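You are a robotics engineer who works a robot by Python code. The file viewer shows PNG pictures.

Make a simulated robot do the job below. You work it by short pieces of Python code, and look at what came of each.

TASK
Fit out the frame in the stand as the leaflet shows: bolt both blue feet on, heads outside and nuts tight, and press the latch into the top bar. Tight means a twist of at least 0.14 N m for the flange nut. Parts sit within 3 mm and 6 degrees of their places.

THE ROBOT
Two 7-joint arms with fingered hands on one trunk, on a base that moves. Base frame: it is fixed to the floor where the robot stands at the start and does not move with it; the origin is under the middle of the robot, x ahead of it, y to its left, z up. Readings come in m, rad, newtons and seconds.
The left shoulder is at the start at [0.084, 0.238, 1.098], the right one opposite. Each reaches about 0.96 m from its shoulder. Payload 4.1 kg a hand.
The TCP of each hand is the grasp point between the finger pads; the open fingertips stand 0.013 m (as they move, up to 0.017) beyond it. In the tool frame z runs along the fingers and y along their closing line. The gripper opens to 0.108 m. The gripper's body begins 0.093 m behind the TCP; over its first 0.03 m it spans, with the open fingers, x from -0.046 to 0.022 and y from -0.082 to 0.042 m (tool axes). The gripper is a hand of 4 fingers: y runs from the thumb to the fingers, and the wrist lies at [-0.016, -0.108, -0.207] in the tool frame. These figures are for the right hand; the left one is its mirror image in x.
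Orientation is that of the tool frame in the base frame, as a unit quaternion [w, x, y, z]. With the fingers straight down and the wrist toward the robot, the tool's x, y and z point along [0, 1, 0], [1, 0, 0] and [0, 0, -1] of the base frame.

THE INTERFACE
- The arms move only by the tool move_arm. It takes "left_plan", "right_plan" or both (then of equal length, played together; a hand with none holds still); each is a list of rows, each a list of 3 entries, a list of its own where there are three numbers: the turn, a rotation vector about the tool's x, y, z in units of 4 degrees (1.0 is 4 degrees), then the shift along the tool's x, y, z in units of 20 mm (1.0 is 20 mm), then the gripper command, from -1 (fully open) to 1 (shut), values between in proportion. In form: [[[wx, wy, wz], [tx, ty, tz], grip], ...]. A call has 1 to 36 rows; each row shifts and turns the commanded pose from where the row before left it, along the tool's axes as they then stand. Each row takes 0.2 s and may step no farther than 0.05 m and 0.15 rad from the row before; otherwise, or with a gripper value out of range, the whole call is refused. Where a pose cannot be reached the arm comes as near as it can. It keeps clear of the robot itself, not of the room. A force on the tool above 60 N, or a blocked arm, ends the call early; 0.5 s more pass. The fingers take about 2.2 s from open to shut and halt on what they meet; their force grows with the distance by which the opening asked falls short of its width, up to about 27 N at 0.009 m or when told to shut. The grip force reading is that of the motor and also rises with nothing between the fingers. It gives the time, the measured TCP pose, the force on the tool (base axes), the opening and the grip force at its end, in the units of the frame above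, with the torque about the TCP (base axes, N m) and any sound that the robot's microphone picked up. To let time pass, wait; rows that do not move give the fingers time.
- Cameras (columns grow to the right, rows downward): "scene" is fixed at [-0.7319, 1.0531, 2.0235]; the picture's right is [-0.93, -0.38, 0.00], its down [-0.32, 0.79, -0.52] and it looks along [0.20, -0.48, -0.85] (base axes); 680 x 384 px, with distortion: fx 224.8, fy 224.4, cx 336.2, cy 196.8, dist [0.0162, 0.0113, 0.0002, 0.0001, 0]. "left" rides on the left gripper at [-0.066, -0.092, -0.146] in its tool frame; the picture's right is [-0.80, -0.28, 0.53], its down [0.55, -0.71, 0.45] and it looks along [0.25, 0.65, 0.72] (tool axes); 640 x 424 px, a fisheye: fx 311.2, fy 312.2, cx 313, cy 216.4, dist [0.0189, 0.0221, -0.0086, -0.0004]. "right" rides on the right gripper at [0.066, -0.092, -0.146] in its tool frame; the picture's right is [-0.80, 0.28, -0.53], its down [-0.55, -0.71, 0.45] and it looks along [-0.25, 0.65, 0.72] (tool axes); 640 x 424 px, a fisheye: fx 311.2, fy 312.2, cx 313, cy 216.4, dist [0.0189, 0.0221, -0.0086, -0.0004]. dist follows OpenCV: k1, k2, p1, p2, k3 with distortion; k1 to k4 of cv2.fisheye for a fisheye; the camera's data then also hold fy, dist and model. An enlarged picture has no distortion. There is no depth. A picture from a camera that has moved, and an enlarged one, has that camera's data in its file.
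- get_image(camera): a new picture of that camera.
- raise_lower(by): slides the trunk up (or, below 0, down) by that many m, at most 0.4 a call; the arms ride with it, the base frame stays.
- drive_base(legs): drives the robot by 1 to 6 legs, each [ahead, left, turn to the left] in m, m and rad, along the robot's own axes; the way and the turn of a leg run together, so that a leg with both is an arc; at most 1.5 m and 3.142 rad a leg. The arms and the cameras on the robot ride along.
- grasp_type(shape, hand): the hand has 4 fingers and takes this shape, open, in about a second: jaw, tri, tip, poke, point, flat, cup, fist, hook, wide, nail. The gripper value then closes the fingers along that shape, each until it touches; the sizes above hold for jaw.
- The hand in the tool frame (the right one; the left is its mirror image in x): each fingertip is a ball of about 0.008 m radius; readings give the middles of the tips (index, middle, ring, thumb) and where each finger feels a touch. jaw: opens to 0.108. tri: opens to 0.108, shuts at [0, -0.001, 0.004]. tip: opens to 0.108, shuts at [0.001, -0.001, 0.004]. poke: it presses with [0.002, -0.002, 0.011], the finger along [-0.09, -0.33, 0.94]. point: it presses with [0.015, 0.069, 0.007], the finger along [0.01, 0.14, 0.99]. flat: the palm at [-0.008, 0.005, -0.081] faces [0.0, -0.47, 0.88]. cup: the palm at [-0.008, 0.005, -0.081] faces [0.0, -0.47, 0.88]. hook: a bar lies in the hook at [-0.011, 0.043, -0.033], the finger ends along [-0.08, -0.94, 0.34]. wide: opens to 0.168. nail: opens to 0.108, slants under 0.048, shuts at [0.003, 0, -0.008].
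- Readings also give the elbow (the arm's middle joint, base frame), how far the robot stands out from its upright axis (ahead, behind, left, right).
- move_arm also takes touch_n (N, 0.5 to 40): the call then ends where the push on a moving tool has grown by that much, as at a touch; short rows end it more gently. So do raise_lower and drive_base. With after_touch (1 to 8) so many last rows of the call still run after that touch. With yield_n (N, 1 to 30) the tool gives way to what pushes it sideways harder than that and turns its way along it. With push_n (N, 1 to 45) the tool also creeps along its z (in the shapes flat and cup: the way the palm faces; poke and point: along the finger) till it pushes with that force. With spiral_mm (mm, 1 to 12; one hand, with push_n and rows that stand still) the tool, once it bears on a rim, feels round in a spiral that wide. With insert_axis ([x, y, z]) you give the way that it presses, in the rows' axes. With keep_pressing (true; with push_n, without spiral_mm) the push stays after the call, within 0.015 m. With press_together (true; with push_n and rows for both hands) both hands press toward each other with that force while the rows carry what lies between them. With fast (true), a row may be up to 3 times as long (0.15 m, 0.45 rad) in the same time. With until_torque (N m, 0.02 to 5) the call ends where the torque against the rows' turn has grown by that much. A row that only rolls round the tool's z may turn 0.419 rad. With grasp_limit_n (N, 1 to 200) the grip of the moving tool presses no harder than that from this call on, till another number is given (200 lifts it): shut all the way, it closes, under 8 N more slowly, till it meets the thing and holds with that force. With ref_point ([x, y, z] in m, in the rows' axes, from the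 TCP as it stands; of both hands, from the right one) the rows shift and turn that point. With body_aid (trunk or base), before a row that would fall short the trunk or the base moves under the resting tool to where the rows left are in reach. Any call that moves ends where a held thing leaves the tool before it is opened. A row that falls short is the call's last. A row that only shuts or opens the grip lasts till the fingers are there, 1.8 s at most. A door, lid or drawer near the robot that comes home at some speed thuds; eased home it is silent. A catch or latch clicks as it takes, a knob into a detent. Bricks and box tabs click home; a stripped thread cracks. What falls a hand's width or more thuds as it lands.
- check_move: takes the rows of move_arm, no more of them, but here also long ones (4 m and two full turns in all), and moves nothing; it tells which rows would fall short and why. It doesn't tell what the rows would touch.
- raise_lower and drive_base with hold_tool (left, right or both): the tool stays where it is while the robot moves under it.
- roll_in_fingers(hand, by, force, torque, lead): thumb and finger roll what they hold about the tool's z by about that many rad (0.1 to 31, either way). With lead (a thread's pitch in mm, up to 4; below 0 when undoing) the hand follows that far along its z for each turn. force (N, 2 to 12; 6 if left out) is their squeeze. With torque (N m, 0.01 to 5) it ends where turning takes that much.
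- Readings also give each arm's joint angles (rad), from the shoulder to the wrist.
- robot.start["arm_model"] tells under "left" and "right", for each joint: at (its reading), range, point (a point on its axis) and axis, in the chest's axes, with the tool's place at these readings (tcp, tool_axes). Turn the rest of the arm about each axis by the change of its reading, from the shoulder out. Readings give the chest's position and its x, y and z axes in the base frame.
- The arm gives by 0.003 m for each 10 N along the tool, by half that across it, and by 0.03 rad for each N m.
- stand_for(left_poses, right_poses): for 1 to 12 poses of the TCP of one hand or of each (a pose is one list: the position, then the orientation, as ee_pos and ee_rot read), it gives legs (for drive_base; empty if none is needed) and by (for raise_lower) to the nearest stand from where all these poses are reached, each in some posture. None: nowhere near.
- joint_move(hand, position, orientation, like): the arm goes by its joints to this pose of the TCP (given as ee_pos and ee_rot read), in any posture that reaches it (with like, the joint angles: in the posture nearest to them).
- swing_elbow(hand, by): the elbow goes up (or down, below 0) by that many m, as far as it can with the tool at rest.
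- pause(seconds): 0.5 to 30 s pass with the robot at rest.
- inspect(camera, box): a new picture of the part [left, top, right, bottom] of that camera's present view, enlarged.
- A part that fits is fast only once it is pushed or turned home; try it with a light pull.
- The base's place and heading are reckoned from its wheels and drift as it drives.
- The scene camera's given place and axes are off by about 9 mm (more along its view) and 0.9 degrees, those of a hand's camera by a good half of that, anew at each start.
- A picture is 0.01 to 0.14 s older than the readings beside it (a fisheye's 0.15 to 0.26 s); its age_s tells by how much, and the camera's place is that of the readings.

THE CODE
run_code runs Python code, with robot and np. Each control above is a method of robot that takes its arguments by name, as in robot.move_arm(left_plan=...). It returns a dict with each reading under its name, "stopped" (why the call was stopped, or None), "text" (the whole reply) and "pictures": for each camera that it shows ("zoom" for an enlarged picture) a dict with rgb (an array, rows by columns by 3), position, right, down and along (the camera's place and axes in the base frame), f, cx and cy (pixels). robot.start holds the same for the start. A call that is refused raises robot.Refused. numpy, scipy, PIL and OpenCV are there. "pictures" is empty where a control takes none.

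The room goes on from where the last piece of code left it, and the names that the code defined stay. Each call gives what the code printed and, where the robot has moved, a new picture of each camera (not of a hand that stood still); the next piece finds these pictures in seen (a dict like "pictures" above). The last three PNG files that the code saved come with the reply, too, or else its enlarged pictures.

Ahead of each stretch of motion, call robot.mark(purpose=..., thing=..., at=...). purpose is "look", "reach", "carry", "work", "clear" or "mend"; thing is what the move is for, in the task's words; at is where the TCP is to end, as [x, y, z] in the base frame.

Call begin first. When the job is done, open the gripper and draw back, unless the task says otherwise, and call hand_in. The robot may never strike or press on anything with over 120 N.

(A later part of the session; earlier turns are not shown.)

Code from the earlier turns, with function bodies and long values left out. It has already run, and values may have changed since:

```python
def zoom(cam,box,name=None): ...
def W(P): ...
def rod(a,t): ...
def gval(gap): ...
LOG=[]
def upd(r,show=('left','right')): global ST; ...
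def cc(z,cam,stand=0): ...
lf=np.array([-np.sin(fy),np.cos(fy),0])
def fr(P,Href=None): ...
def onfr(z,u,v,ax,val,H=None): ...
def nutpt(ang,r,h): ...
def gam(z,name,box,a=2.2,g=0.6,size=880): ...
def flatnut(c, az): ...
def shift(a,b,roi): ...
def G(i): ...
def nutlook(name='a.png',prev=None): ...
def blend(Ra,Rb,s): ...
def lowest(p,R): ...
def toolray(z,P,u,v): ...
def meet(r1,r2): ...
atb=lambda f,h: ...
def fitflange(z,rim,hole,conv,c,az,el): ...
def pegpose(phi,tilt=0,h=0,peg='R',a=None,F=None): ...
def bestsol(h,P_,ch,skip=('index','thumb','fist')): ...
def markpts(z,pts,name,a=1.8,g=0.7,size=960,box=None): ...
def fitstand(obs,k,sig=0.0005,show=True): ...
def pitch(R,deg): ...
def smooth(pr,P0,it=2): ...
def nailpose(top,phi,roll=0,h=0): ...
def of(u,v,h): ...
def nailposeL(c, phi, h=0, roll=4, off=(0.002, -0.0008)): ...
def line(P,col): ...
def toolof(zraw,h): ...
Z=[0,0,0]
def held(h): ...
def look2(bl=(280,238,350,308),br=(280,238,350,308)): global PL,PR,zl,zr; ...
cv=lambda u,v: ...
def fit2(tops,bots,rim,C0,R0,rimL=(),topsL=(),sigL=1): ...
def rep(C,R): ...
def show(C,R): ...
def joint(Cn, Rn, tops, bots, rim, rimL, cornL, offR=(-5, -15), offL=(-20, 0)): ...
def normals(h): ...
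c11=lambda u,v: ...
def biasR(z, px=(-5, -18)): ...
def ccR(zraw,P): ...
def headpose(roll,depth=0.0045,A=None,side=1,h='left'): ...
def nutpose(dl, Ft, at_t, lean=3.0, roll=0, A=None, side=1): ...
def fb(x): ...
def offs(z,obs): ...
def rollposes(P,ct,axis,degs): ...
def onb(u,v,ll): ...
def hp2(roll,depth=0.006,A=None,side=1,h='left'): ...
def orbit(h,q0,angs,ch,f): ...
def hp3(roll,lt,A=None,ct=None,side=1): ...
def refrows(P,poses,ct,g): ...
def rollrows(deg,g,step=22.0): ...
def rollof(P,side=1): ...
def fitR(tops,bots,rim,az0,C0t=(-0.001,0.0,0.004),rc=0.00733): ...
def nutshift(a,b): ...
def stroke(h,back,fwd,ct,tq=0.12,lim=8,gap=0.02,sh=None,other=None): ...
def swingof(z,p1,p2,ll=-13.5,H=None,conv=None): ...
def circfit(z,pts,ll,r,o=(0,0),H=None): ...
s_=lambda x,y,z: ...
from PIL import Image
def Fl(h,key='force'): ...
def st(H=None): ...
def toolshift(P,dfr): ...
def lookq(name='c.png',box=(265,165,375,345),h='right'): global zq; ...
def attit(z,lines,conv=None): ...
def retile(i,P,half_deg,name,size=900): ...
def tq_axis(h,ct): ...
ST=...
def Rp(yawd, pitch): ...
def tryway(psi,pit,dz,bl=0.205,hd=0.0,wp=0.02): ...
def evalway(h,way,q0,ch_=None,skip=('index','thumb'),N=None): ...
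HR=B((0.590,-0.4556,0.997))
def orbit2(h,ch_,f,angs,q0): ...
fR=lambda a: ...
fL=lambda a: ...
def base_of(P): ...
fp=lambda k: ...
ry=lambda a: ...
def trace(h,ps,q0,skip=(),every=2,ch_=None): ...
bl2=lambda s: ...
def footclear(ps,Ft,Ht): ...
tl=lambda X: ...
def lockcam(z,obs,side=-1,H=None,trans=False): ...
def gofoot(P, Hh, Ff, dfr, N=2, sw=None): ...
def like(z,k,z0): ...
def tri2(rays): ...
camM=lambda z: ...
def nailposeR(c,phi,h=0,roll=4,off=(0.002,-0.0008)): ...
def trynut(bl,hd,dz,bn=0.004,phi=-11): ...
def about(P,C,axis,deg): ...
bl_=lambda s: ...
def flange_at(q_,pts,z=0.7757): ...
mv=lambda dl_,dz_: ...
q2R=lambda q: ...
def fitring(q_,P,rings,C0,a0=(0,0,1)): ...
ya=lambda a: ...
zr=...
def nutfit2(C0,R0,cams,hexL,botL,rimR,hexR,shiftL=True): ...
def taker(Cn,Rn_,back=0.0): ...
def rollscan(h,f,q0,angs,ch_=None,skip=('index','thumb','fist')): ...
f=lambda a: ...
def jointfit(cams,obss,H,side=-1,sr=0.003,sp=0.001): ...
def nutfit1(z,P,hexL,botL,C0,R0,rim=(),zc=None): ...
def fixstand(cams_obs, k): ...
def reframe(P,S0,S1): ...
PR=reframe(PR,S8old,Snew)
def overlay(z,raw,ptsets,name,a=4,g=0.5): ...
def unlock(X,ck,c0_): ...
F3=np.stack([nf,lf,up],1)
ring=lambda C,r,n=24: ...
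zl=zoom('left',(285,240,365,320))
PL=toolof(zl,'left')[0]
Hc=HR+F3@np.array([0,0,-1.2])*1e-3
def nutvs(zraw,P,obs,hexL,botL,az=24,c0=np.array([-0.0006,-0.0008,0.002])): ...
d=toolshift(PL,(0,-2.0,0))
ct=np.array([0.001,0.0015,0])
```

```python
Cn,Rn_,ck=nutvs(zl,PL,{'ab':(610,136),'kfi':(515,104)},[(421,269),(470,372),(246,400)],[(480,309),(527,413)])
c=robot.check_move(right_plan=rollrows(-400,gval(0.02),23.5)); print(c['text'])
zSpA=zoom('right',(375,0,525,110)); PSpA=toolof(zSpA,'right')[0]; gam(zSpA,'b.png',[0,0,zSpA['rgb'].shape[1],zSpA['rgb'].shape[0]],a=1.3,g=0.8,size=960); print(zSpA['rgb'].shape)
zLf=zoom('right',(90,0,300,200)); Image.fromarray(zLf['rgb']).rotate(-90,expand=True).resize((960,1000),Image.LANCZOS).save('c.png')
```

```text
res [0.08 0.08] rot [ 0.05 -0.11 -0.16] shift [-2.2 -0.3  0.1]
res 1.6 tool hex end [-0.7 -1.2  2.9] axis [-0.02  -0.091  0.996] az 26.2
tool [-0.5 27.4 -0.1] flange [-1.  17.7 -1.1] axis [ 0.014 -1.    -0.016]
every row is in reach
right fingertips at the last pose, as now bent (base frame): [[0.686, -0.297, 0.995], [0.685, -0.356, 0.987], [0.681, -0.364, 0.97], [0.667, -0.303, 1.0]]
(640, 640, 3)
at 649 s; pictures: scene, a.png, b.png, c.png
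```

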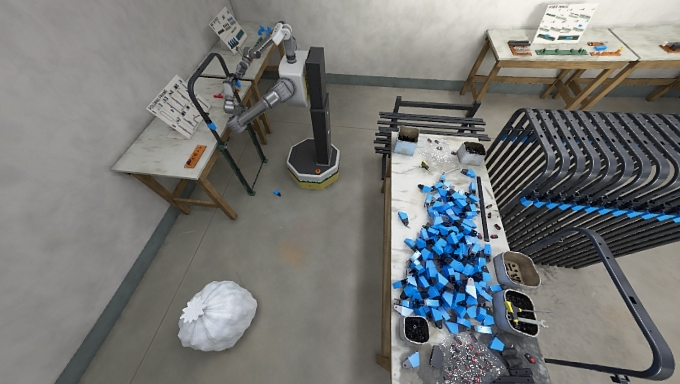

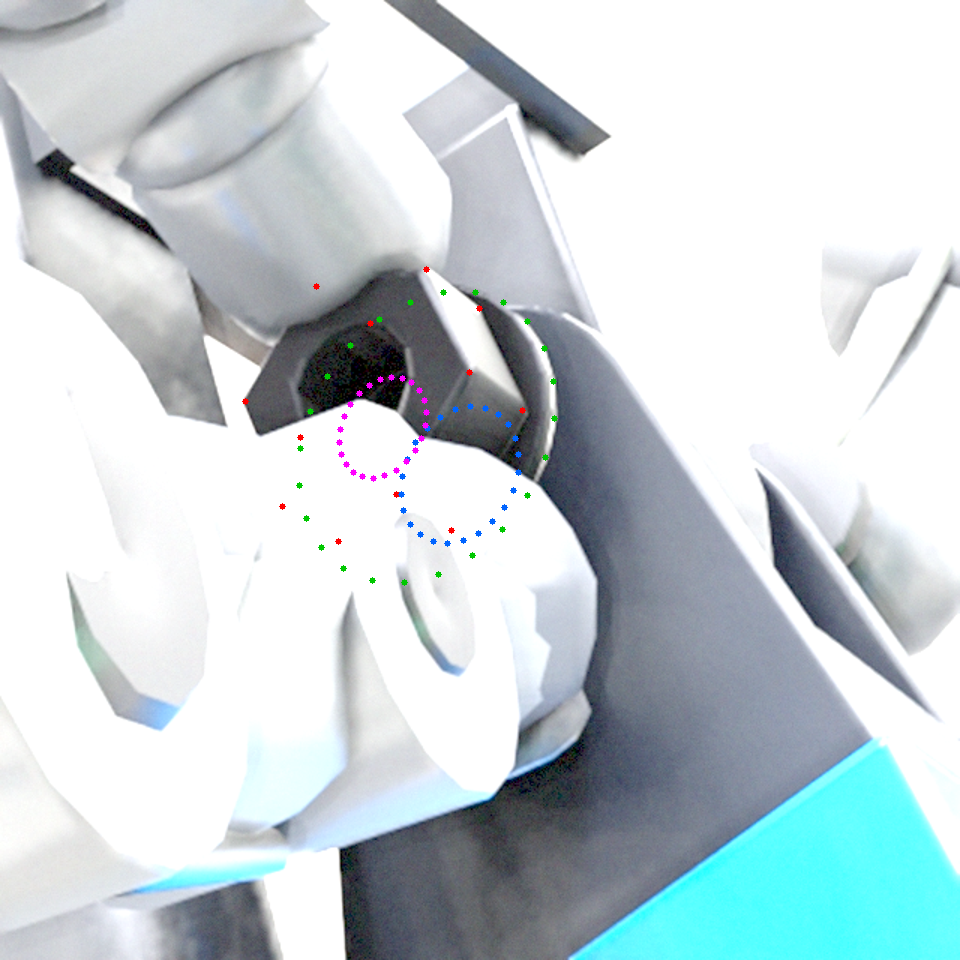

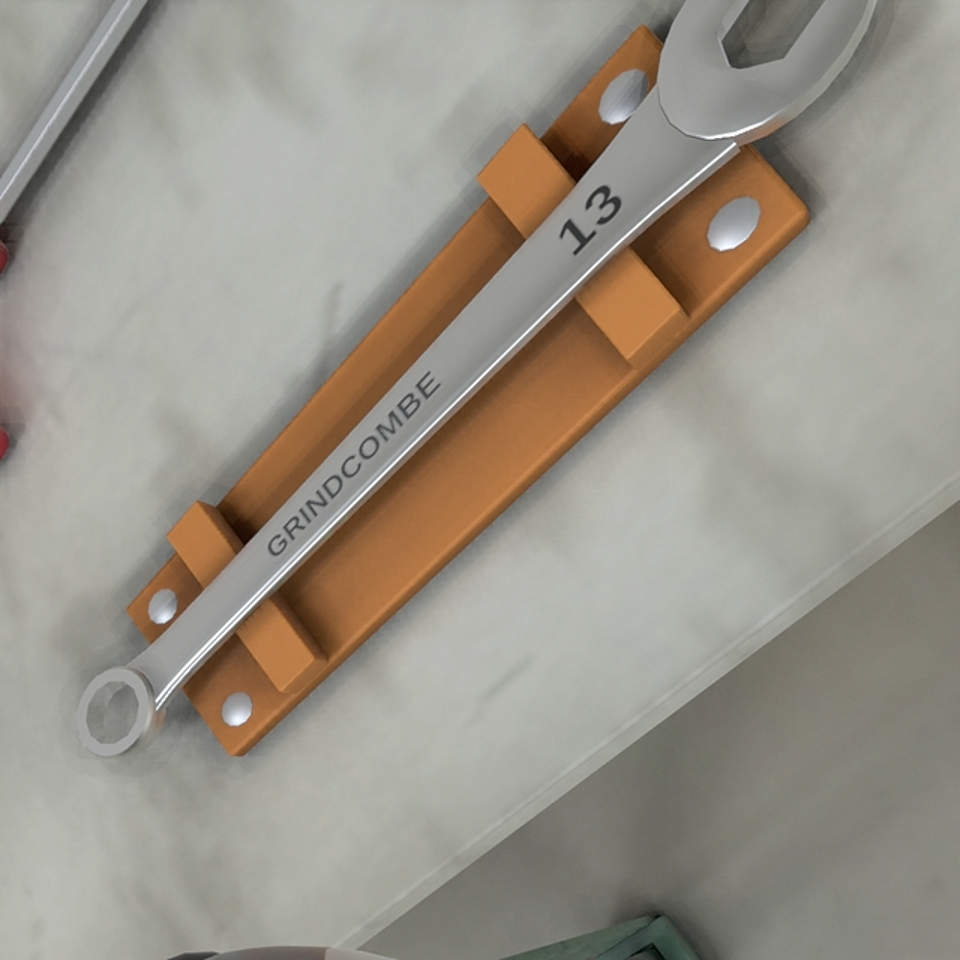

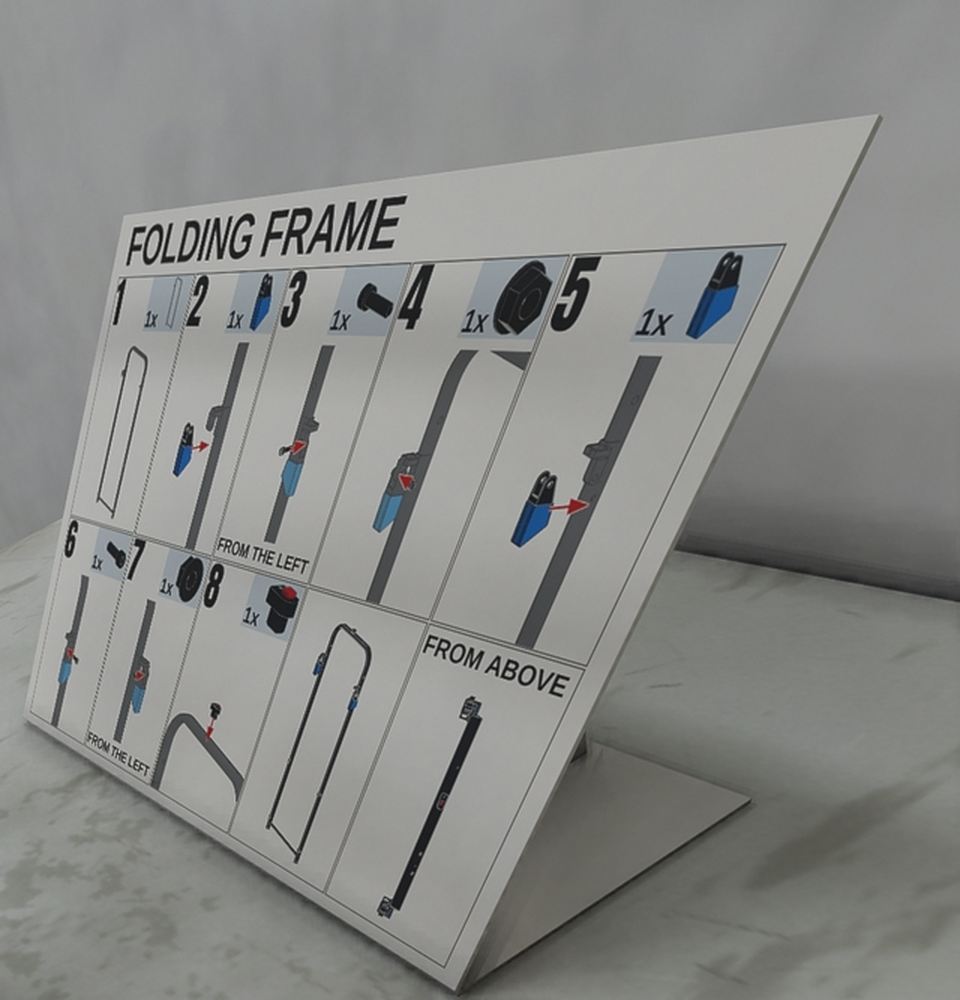

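```python
ctn=np.array([0.003,0.0012,0]); g=gval(0.02)
rows=[[Z,Z,g]]+rollrows(-400,g,23.5)+[[Z,s_(1.0,1.2,-0.6),g]]
r=upd(robot.move_arm(right_plan=rows,ref_point=list(ctn)),show=()); st(HR); print(ST['right_joint angles'])
look2((285,240,365,320),(260,215,380,335)); gam(zl,'a.png',[0,0,640,640],a=4,g=0.5,size=960); print(rollof(PR,-1),fr(PR[0],HR),W(PR[1][:,2]))
```

```text
t 658.3 stopped: None
  > left_touch: [[-0.0016, 0.0106, 0.0022], -, -, [0.0001, -0.0085, 0.0032]]
  > right joints allow a turn about the tool's z of: [6.283, -0.524]
left [-0.3 28.6 -0.4] gap 0.0096 gf 4.4 F [-0.52  1.49  0.1 ] T [-0.05 -0.01  0.01] touch [[-0.0016, 0.0106, 0.0022], None, None, [0.0001, -0.0085, 0.0032]]
right [  1.8 -18.1  -2.3] gap 0.0201 gf 0.0 F [ 0.12  0.07 -0.8 ] T [-0.01  0.03  0.01] touch None
[0.321, 0.644, -0.077, 1.895, -1.634, 0.843, -2.009]
15.208724604979547 [  1.2 -18.5  -2. ] [0.0033 1.     0.0015]
at 659 s; pictures: scene, right, b.png, a.png
```

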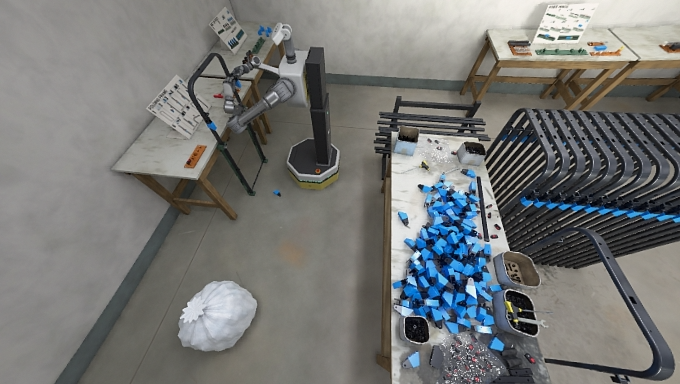

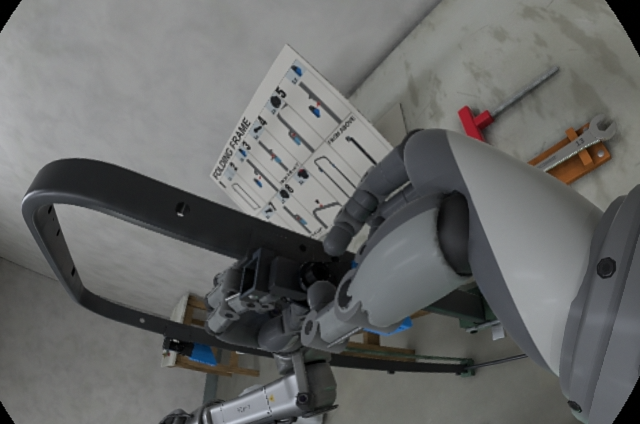

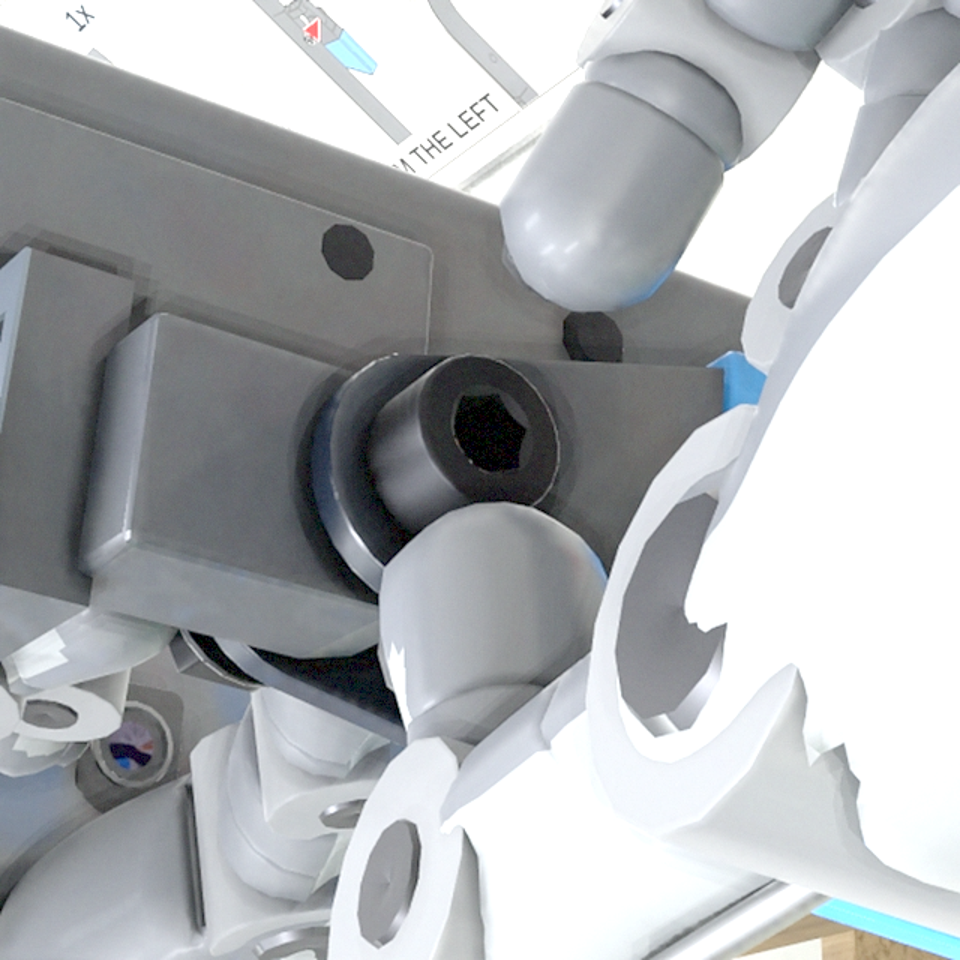

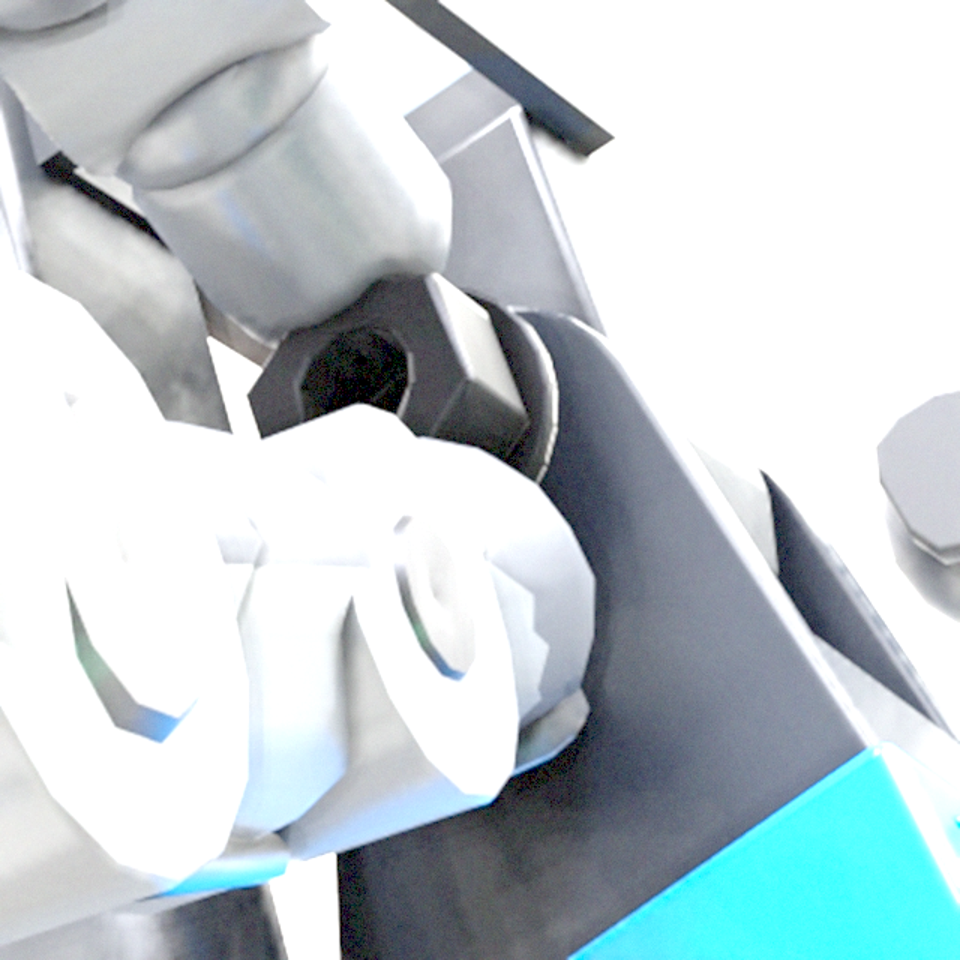

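```python
cR0=ccR(zr,PR); cRk=lockcam(cR0,{'kb':(159,314),'kf':(129,538),'c':(31,249),'sh':(348,252)})
for dl in (-19.5,-20.5,-21.5):
    X=onfr(cRk,*cv(490,431),1,dl,HR); print(X.round(1),(PR[1].T@(unlock(HR+F3@X*1e-3,cRk,cR0)-PR[0])*1000).round(1))
zSpB=zoom('right',(515,100,625,200)); PSpB=toolof(zSpB,'right')[0]; zKeyB=zoom('right',(450,55,570,150))
```

```text
res [0.26 0.18 0.23 0.01] rot [ 0.   -0.04  0.  ] shift [-0.4 -0.4 -0.4]
[  2.3 -19.5  -0.9] [ 1.7  1.1 -0.6]
[  1.8 -20.5  -0.3] [ 2.2  0.4 -1.6]
[  1.3 -21.5   0.4] [ 2.7 -0.3 -2.6]
at 662 s; pictures: 1579_zoom.png, 1581_zoom.png
```

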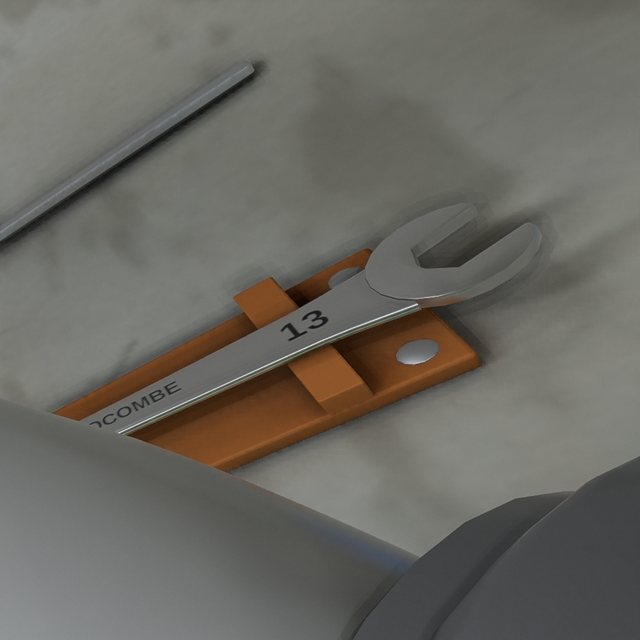

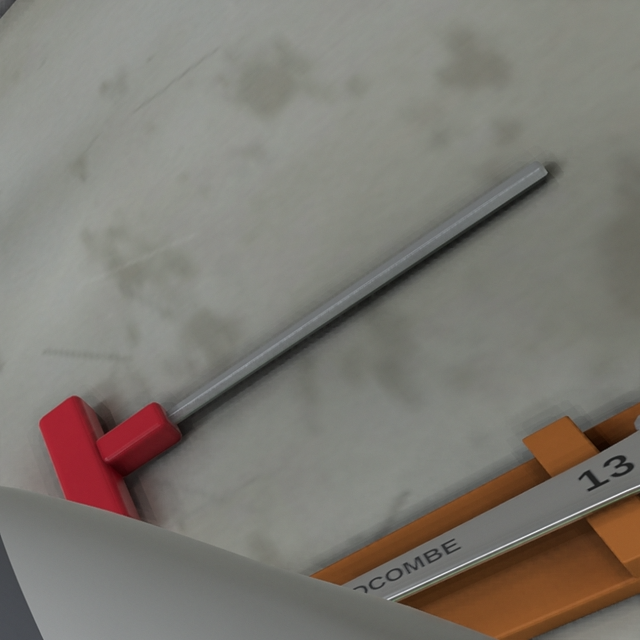

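```python
ct=np.array([0.002,0.0005,0])
r=upd(robot.move_arm(right_plan=[[Z,s_(0,0,0.9),g],[Z,Z,1.0],[Z,Z,1.0]],grasp_limit_n=8),show=()); st(HR)
t=LOG[-1].get('right_touch')
if t and t[0] and t[3]:
    r=upd(robot.move_arm(right_plan=rollrows(390,1.0,23.5),ref_point=list(ct),until_torque=0.12),show=()); st(HR); print(ST['right_joint angles'])
look2((285,240,365,320),(260,215,380,335)); gam(zl,'a.png',[0,0,640,640],a=4,g=0.5,size=960); print(rollof(PR,-1),fr(PR[0],HR),W(PR[1][:,2]))
```

```text
t 667.1 stopped: None
  > left_touch: [[-0.0013, 0.01, 0.0026], -, -, [-0.0002, -0.0088, 0.0038]]
  > right_touch: [[0.0037, 0.0088, 0.0001], -, -, [0.0028, -0.0053, -0.0017]]
  > right joints allow a turn about the tool's z of: [6.283, -0.524]
left [-0.3 28.7 -0.4] gap 0.0094 gf 4.3 F [ 0.26  2.42 -0.1 ] T [ 0.01  0.05 -0.02] touch [[-0.0013, 0.01, 0.0026], None, None, [-0.0002, -0.0088, 0.0038]]
right [  2.  -16.8  -2.9] gap 0.0045 gf 4.0 F [-1.07 -1.99  0.6 ] T [ 0.01  0.02 -0.03] touch [[0.0037, 0.0088, 0.0001], None, None, [0.0028, -0.0053, -0.0017]]
t 671.4 stopped: None
  > left_touch: [[-0.0024, 0.013, 0.0021], -, -, [0.0007, -0.0081, 0.0039]]
  > right_touch: [[0.002, 0.0078, -0.0004], -, -, [0.0055, -0.0052, -0.0005]]
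  > right joints allow a turn about the tool's z of: [2.094, -6.283]
left [ 0.1 27.4 -2. ] gap 0.0094 gf 3.8 F [-1.98  0.34 -0.3 ] T [-0.06 -0.   -0.02] touch [[-0.0024, 0.013, 0.0021], None, None, [0.0007, -0.0081, 0.0039]]
right [  0.2 -18.2  -3.3] gap 0.0041 gf 7.5 F [-3.34 -2.29  0.5 ] T [ 0.05 -0.04 -0.03] touch [[0.002, 0.0078, -0.0004], None, None, [0.0055, -0.0052, -0.0005]]
[0.934, 1.389, -1.091, 2.297, 1.257, -0.281, 2.431]
45.107532098693426 [ -1.2 -17.   -1.3] [0.0063 1.     0.0026]
at 672 s; pictures: scene, right, b.png, a.png
```

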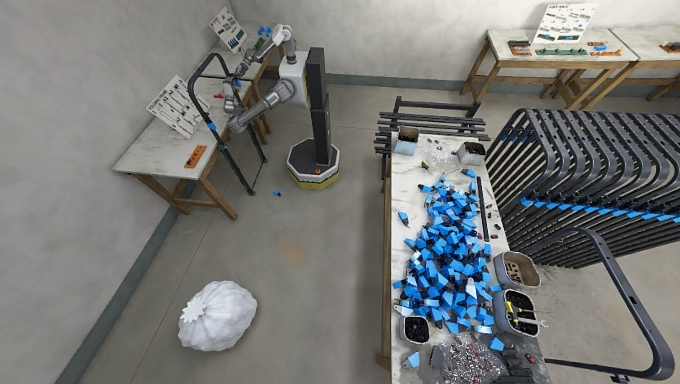

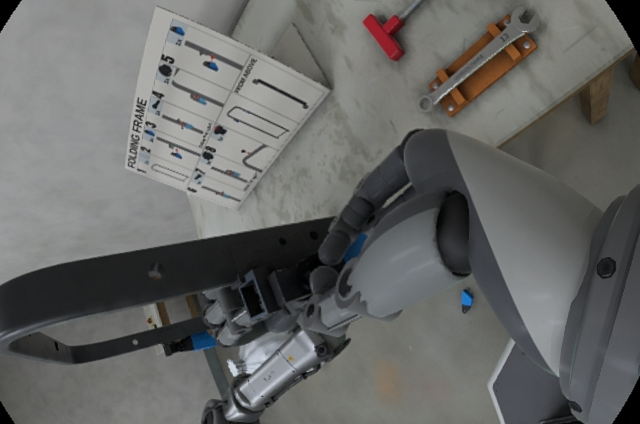

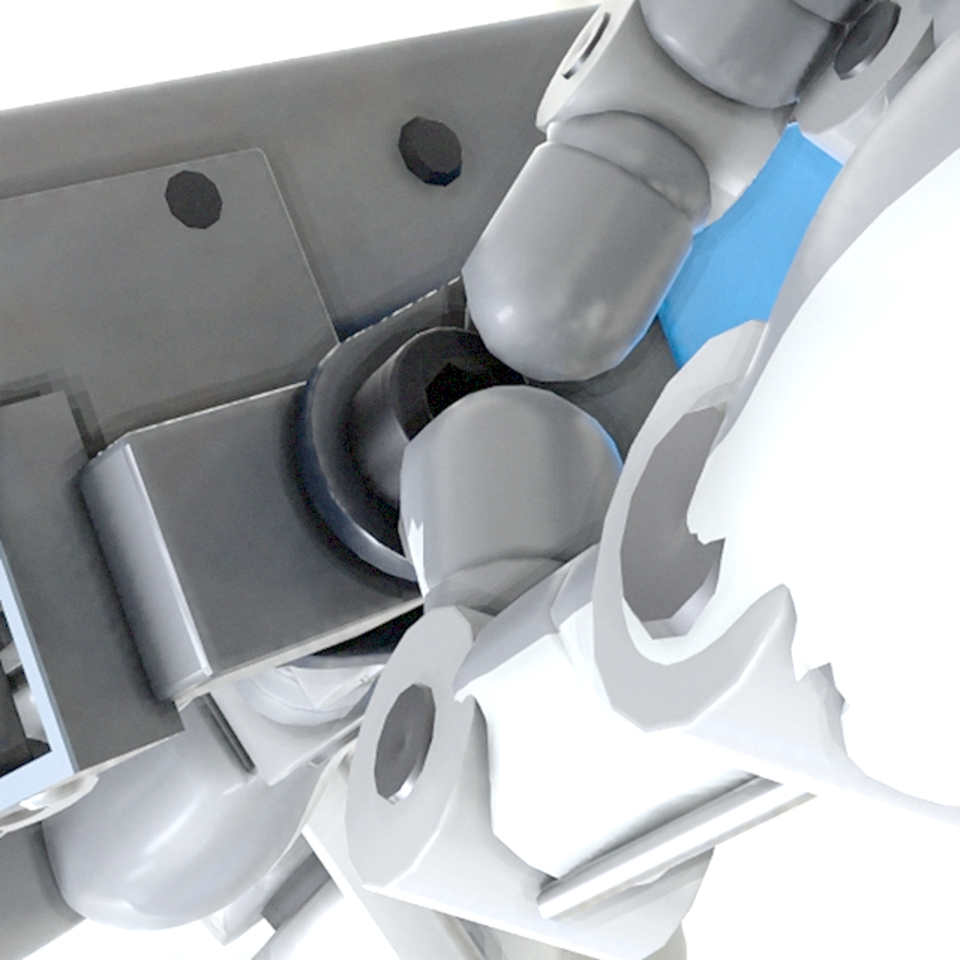

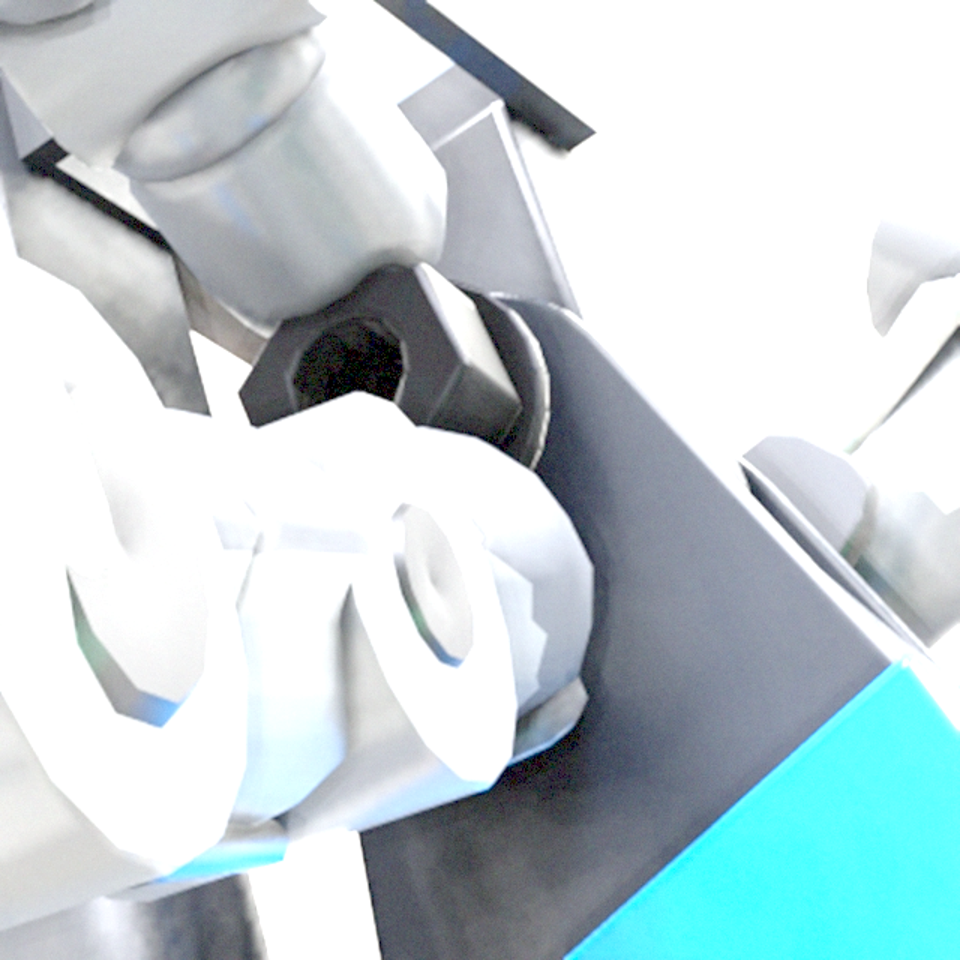

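```python
zSpC=zoom('right',(410,0,550,125)); PSpC=toolof(zSpC,'right')[0]; zKeyC=zoom('right',(350,0,450,80))
r=upd(robot.move_arm(left_plan=[[[-0.75,0,0],s_(-0.4,0,0.4),1.0]]*2,ref_point=[-0.0005,-0.0012,0.005]),show=()); st(HR)
def headc():
    t=LOG[-1].get('right_touch'); return (np.array(t[0])+np.array(t[3]))/2*np.array([1,1,0]) if t and t[0] and t[3] else None
def rstroke(back,fwd,sh=(0,0,0),ctb=np.array([0.003,0.001,0]),tq=0.12,lim=8):
    rows=[[Z,Z,g]]+rollrows(-back,g,23.5)+[[Z,s_(*sh),g],[Z,Z,1.0],[Z,Z,1.0]]
    r=upd(robot.move_arm(right_plan=rows,ref_point=list(ctb),grasp_limit_n=lim),show=()); st(HR)
    c=headc()
    if c is None: print('no grip'); return
    r=upd(robot.move_arm(right_plan=rollrows(fwd,1.0,23.5),ref_point=list(0.5*(c+np.array([0.002,0.0005,0]))),until_torque=tq),show=()); st(HR); print(ST['right_joint angles'])
rstroke(390,390,sh=(0.5,0.5,-0.2))
look2((285,240,365,320),(260,215,380,335)); gam(zl,'a.png',[0,0,640,640],a=4,g=0.5,size=960); print(rollof(PR,-1),fr(PR[0],HR))
```

```text
t 676.2 stopped: None
  > left_touch: [[-0.001, 0.0053, 0.0034], -, -, [-0.0017, -0.0127, 0.0086]]
  > right_touch: [[0.0022, 0.0068, -0.0002], -, -, [0.0034, -0.0046, -0.0005]]
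  > left joints allow a turn about the tool's z of: [6.283, -4.538]
left [ 1.  28.3 -1.4] gap 0.0093 gf 4.3 F [0.89 2.45 0.7 ] T [ 0.1   0.02 -0.02] touch [[-0.001, 0.0053, 0.0034], None, None, [-0.0017, -0.0127, 0.0086]]
right [  0.7 -18.4  -3. ] gap 0.0032 gf 7.7 F [-3.9  -1.72 -0.3 ] T [ 0.01 -0.   -0.02] touch [[0.0022, 0.0068, -0.0002], None, None, [0.0034, -0.0046, -0.0005]]
t 683.2 stopped: None
  > left_touch: [[-0.0007, 0.0046, 0.0051], -, -, [-0.0017, -0.0116, 0.0078]]
  > right_touch: [[0.0039, 0.0049, -0.0012], -, -, [0.0019, -0.0076, -0.001]]
  > right joints allow a turn about the tool's z of: [6.283, -0.524]
left [ 1.3 28.2 -0.9] gap 0.0095 gf 4.3 F [0.62 2.22 0.2 ] T [0.06 0.02 0.01] touch [[-0.0007, 0.0046, 0.0051], None, None, [-0.0017, -0.0116, 0.0078]]
right [  2.7 -17.5  -3.2] gap 0.006 gf 7.9 F [-0.15 -2.03  0.3 ] T [-0.    0.02 -0.02] touch [[0.0039, 0.0049, -0.0012], None, None, [0.0019, -0.0076, -0.001]]
t 687.6 stopped: None
  > left_touch: [[-0.0013, 0.006, 0.0054], -, -, [-0.0008, -0.0122, 0.0077]]
  > right_touch: [[0.0028, 0.0058, 0.0], -, -, [0.0061, -0.0066, -0.0011]]
  > right joints allow a turn about the tool's z of: [2.094, -6.283]
left [ 1.1 28.3 -0.9] gap 0.0096 gf 4.0 F [-1.61  4.29 -1.3 ] T [ 0.04  0.03 -0.05] touch [[-0.0013, 0.006, 0.0054], None, None, [-0.0008, -0.0122, 0.0077]]
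right [  1.5 -20.3  -3.6] gap 0.0046 gf 7.6 F [-1.42 -1.37 -2.3 ] T [ 0.01 -0.04 -0.03] touch [[0.0028, 0.0058, 0.0], None, None, [0.0061, -0.0066, -0.0011]]
[0.852, 1.358, -0.99, 2.292, 1.272, -0.333, 2.396]
45.3232511544705 [  0.7 -17.   -2.1]
at 688 s; pictures: scene, left, b.png, a.png
```

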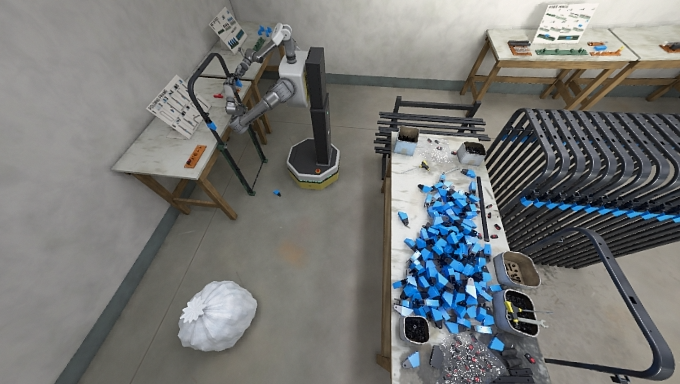

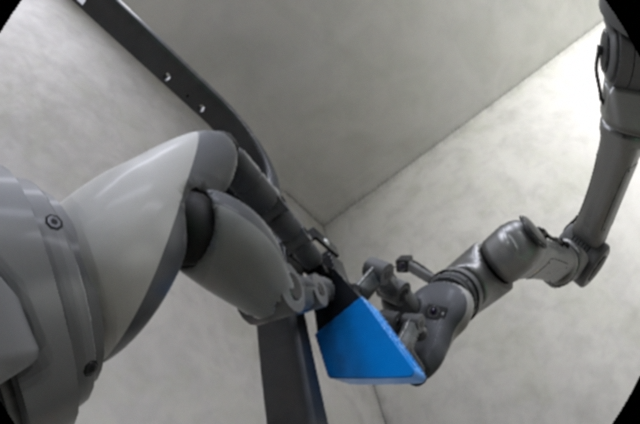

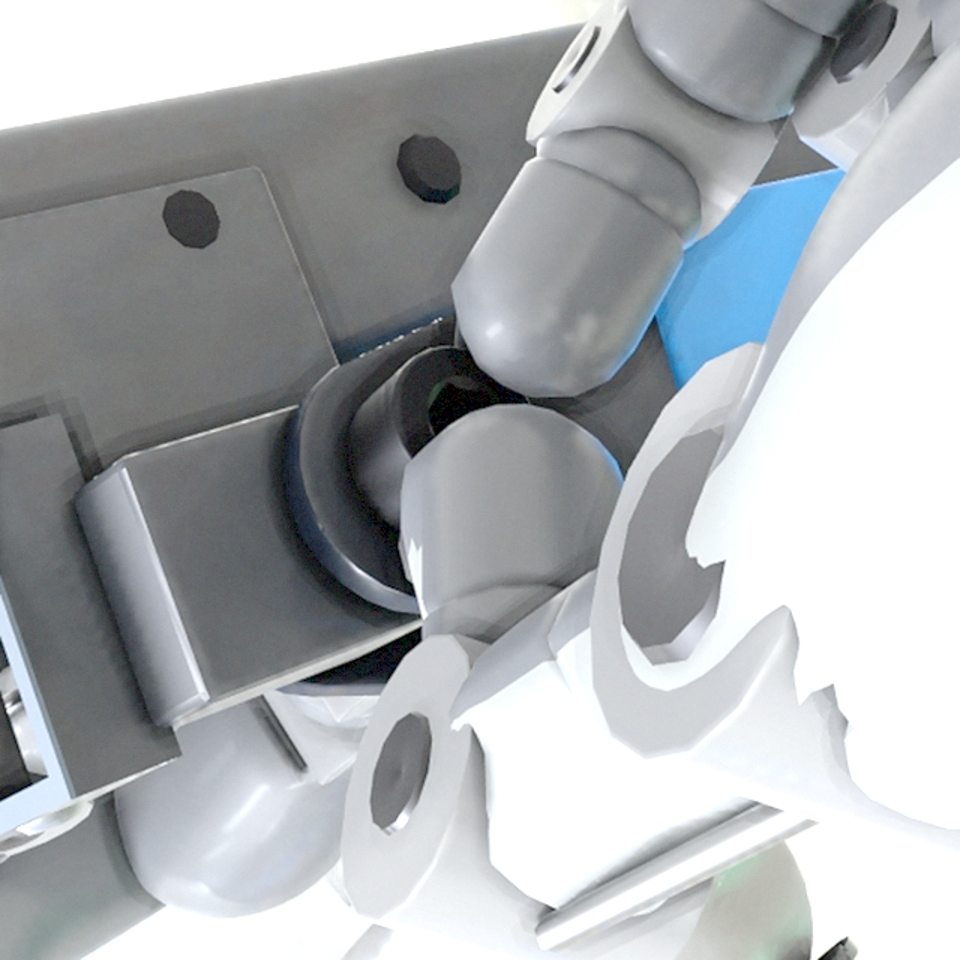

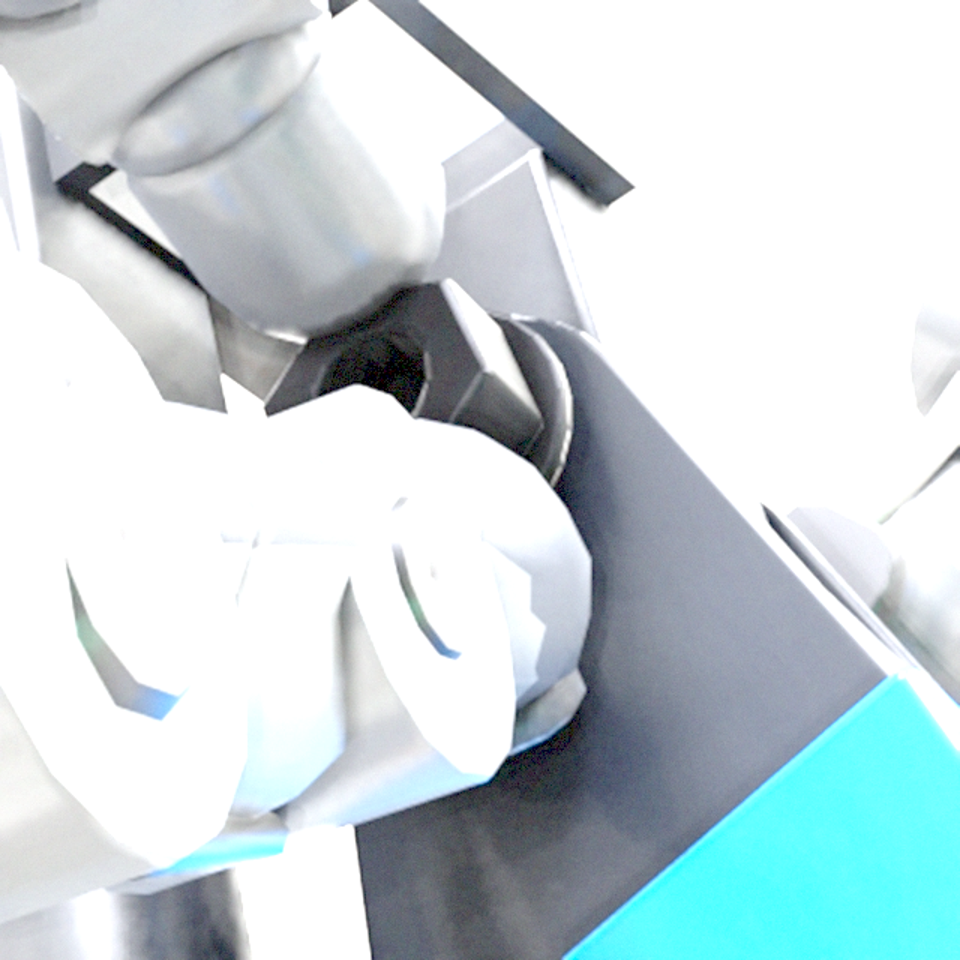

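```python
Cn,Rn_,ck=nutvs(zl,PL,{'ab':(633,187),'kfi':(536,148)},[(447,279),(486,373),(267,413)],[(541,425)],c0=np.array([-0.0006,-0.0008,0.0045]))
zq=zoom('left',(308,262,330,284)); gam(zq,'c.png',[0,0,640,640],a=8,g=0.5,size=960)
zq2=zoom('right',(262,270,322,330)); gam(zq2,'b.png',[0,0,640,640],a=3,g=0.5,size=960)
```

```text
res [0.11 0.1 ] rot [ 0.08 -0.13 -0.17] shift [-2.7 -0.4  0.1]
res 1.1 tool hex end [-0.8 -1.   4.8] axis [ 0.005 -0.211  0.978] az 24.3
tool [-0.8 26.6  0.6] flange [-1.  14.8  0.3] axis [ 0.037 -0.999 -0.033]
at 692 s; pictures: a.png, c.png, b.png
```

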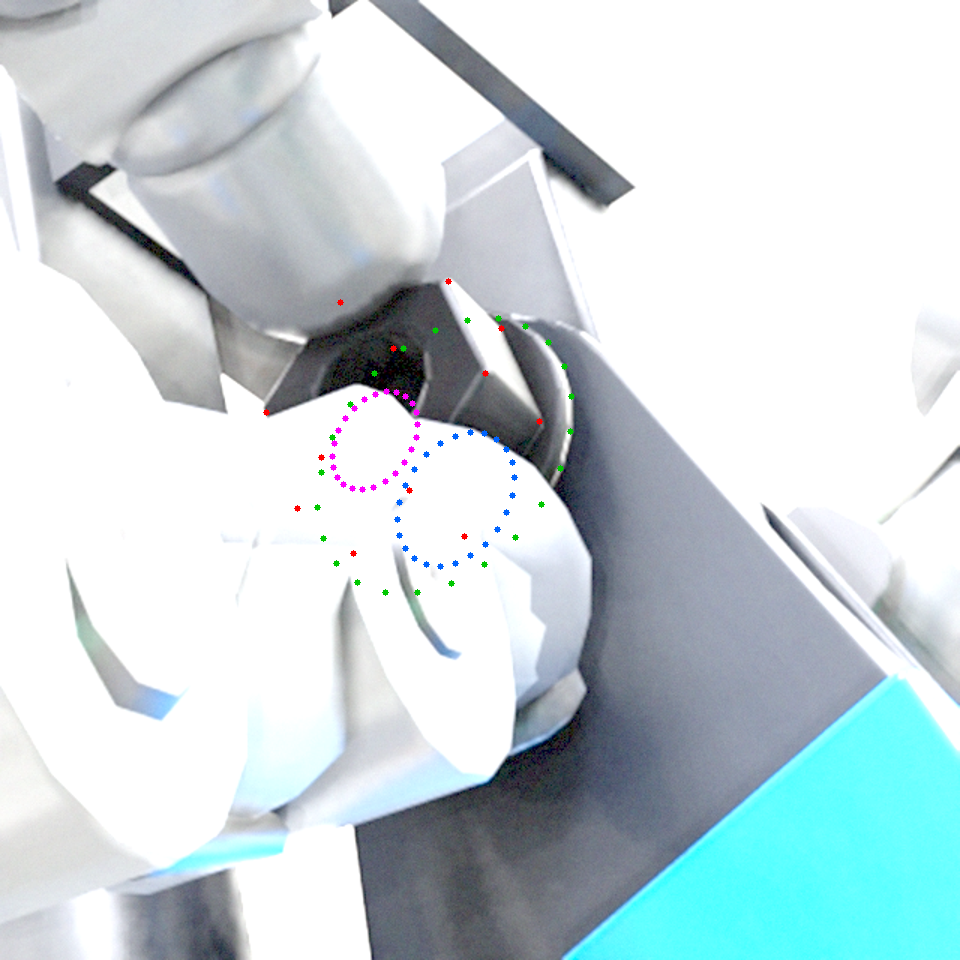

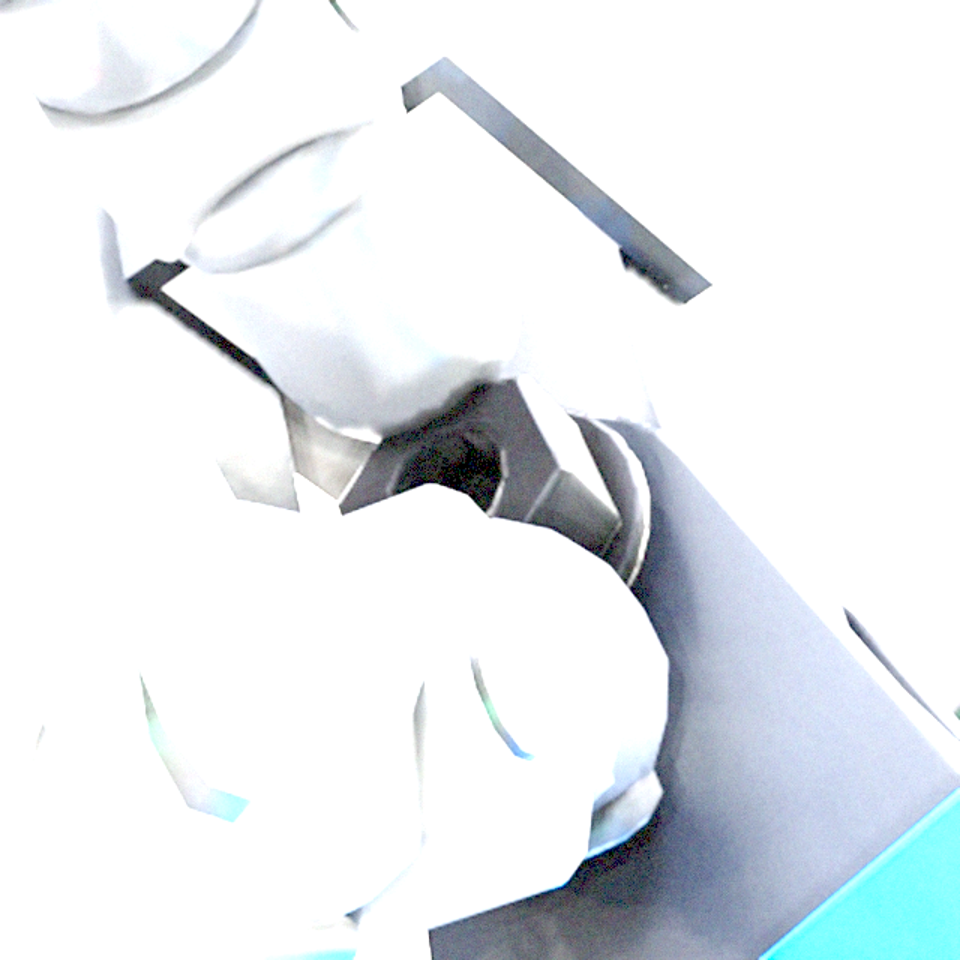

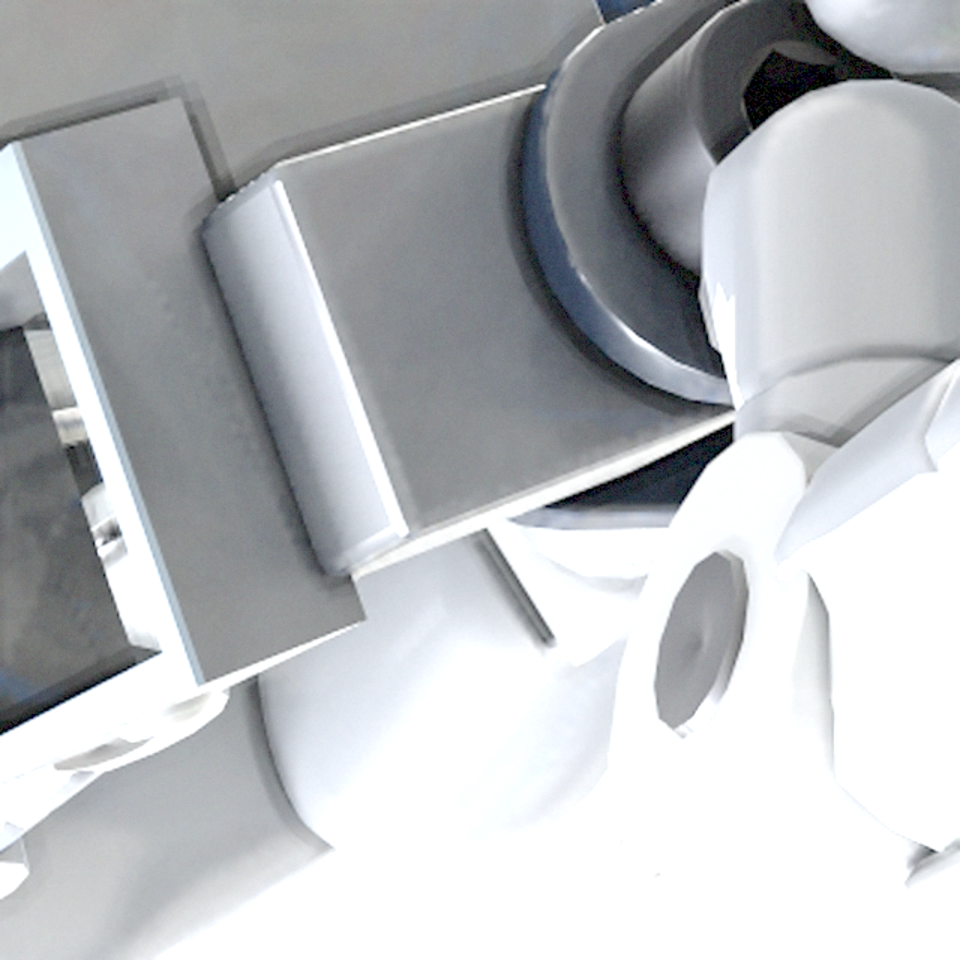

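```python
rstroke(390,390,sh=(0.6,-0.3,0.0),ctb=np.array([0.003,0.0,0]),tq=0.09)
look2((285,240,365,320),(260,215,380,335)); gam(zl,'a.png',[0,0,640,640],a=4,g=0.5,size=960); print(rollof(PR,-1),fr(PR[0],HR))
```

```text
t 701.6 stopped: None
  > left_touch: [[-0.0001, 0.0052, 0.0103], -, -, [-0.0026, -0.0079, 0.0082]]
  > right_touch: [[0.0022, 0.0052, -0.0046], -, -, [-0.0016, -0.0082, -0.0017]]
  > right joints allow a turn about the tool's z of: [6.283, -0.524]
left [ 1.2 28.7 -1.2] gap 0.0072 gf 4.1 F [ 0.28  3.24 -1.2 ] T [ 0.02  0.01 -0.03] touch [[-0.0001, 0.0052, 0.0103], None, None, [-0.0026, -0.0079, 0.0082]]
right [  2.3 -16.9  -3.8] gap 0.007 gf 8.7 F [-0.86 -1.21 -0.4 ] T [ 0.01 -0.01 -0.01] touch [[0.0022, 0.0052, -0.0046], None, None, [-0.0016, -0.0082, -0.0017]]
t 705.9 stopped: None
  > left_touch: [[-0.002, 0.0061, 0.0103], -, -, [0.0015, -0.0061, 0.0068]]
  > right_touch: [[0.001, 0.0059, -0.0014], -, -, [0.0025, -0.006, -0.0024]]
  > right joints allow a turn about the tool's z of: [2.094, -6.283]
left [ 0.7 28.8  0.3] gap 0.0068 gf 4.2 F [-0.98  4.32  0.4 ] T [ 0.    0.01 -0.01] touch [[-0.002, 0.0061, 0.0103], None, None, [0.0015, -0.0061, 0.0068]]
right [  2.3 -18.   -2.9] gap 0.0059 gf 8.4 F [-0.14 -1.62 -0.9 ] T [ 0.02 -0.03 -0.03] touch [[0.001, 0.0059, -0.0014], None, None, [0.0025, -0.006, -0.0024]]
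[0.904, 1.377, -1.065, 2.288, 1.272, -0.284, 2.403]
45.208113076031545 [  1.6 -17.1  -2.6]
at 707 s; pictures: scene, b.png, a.png
```

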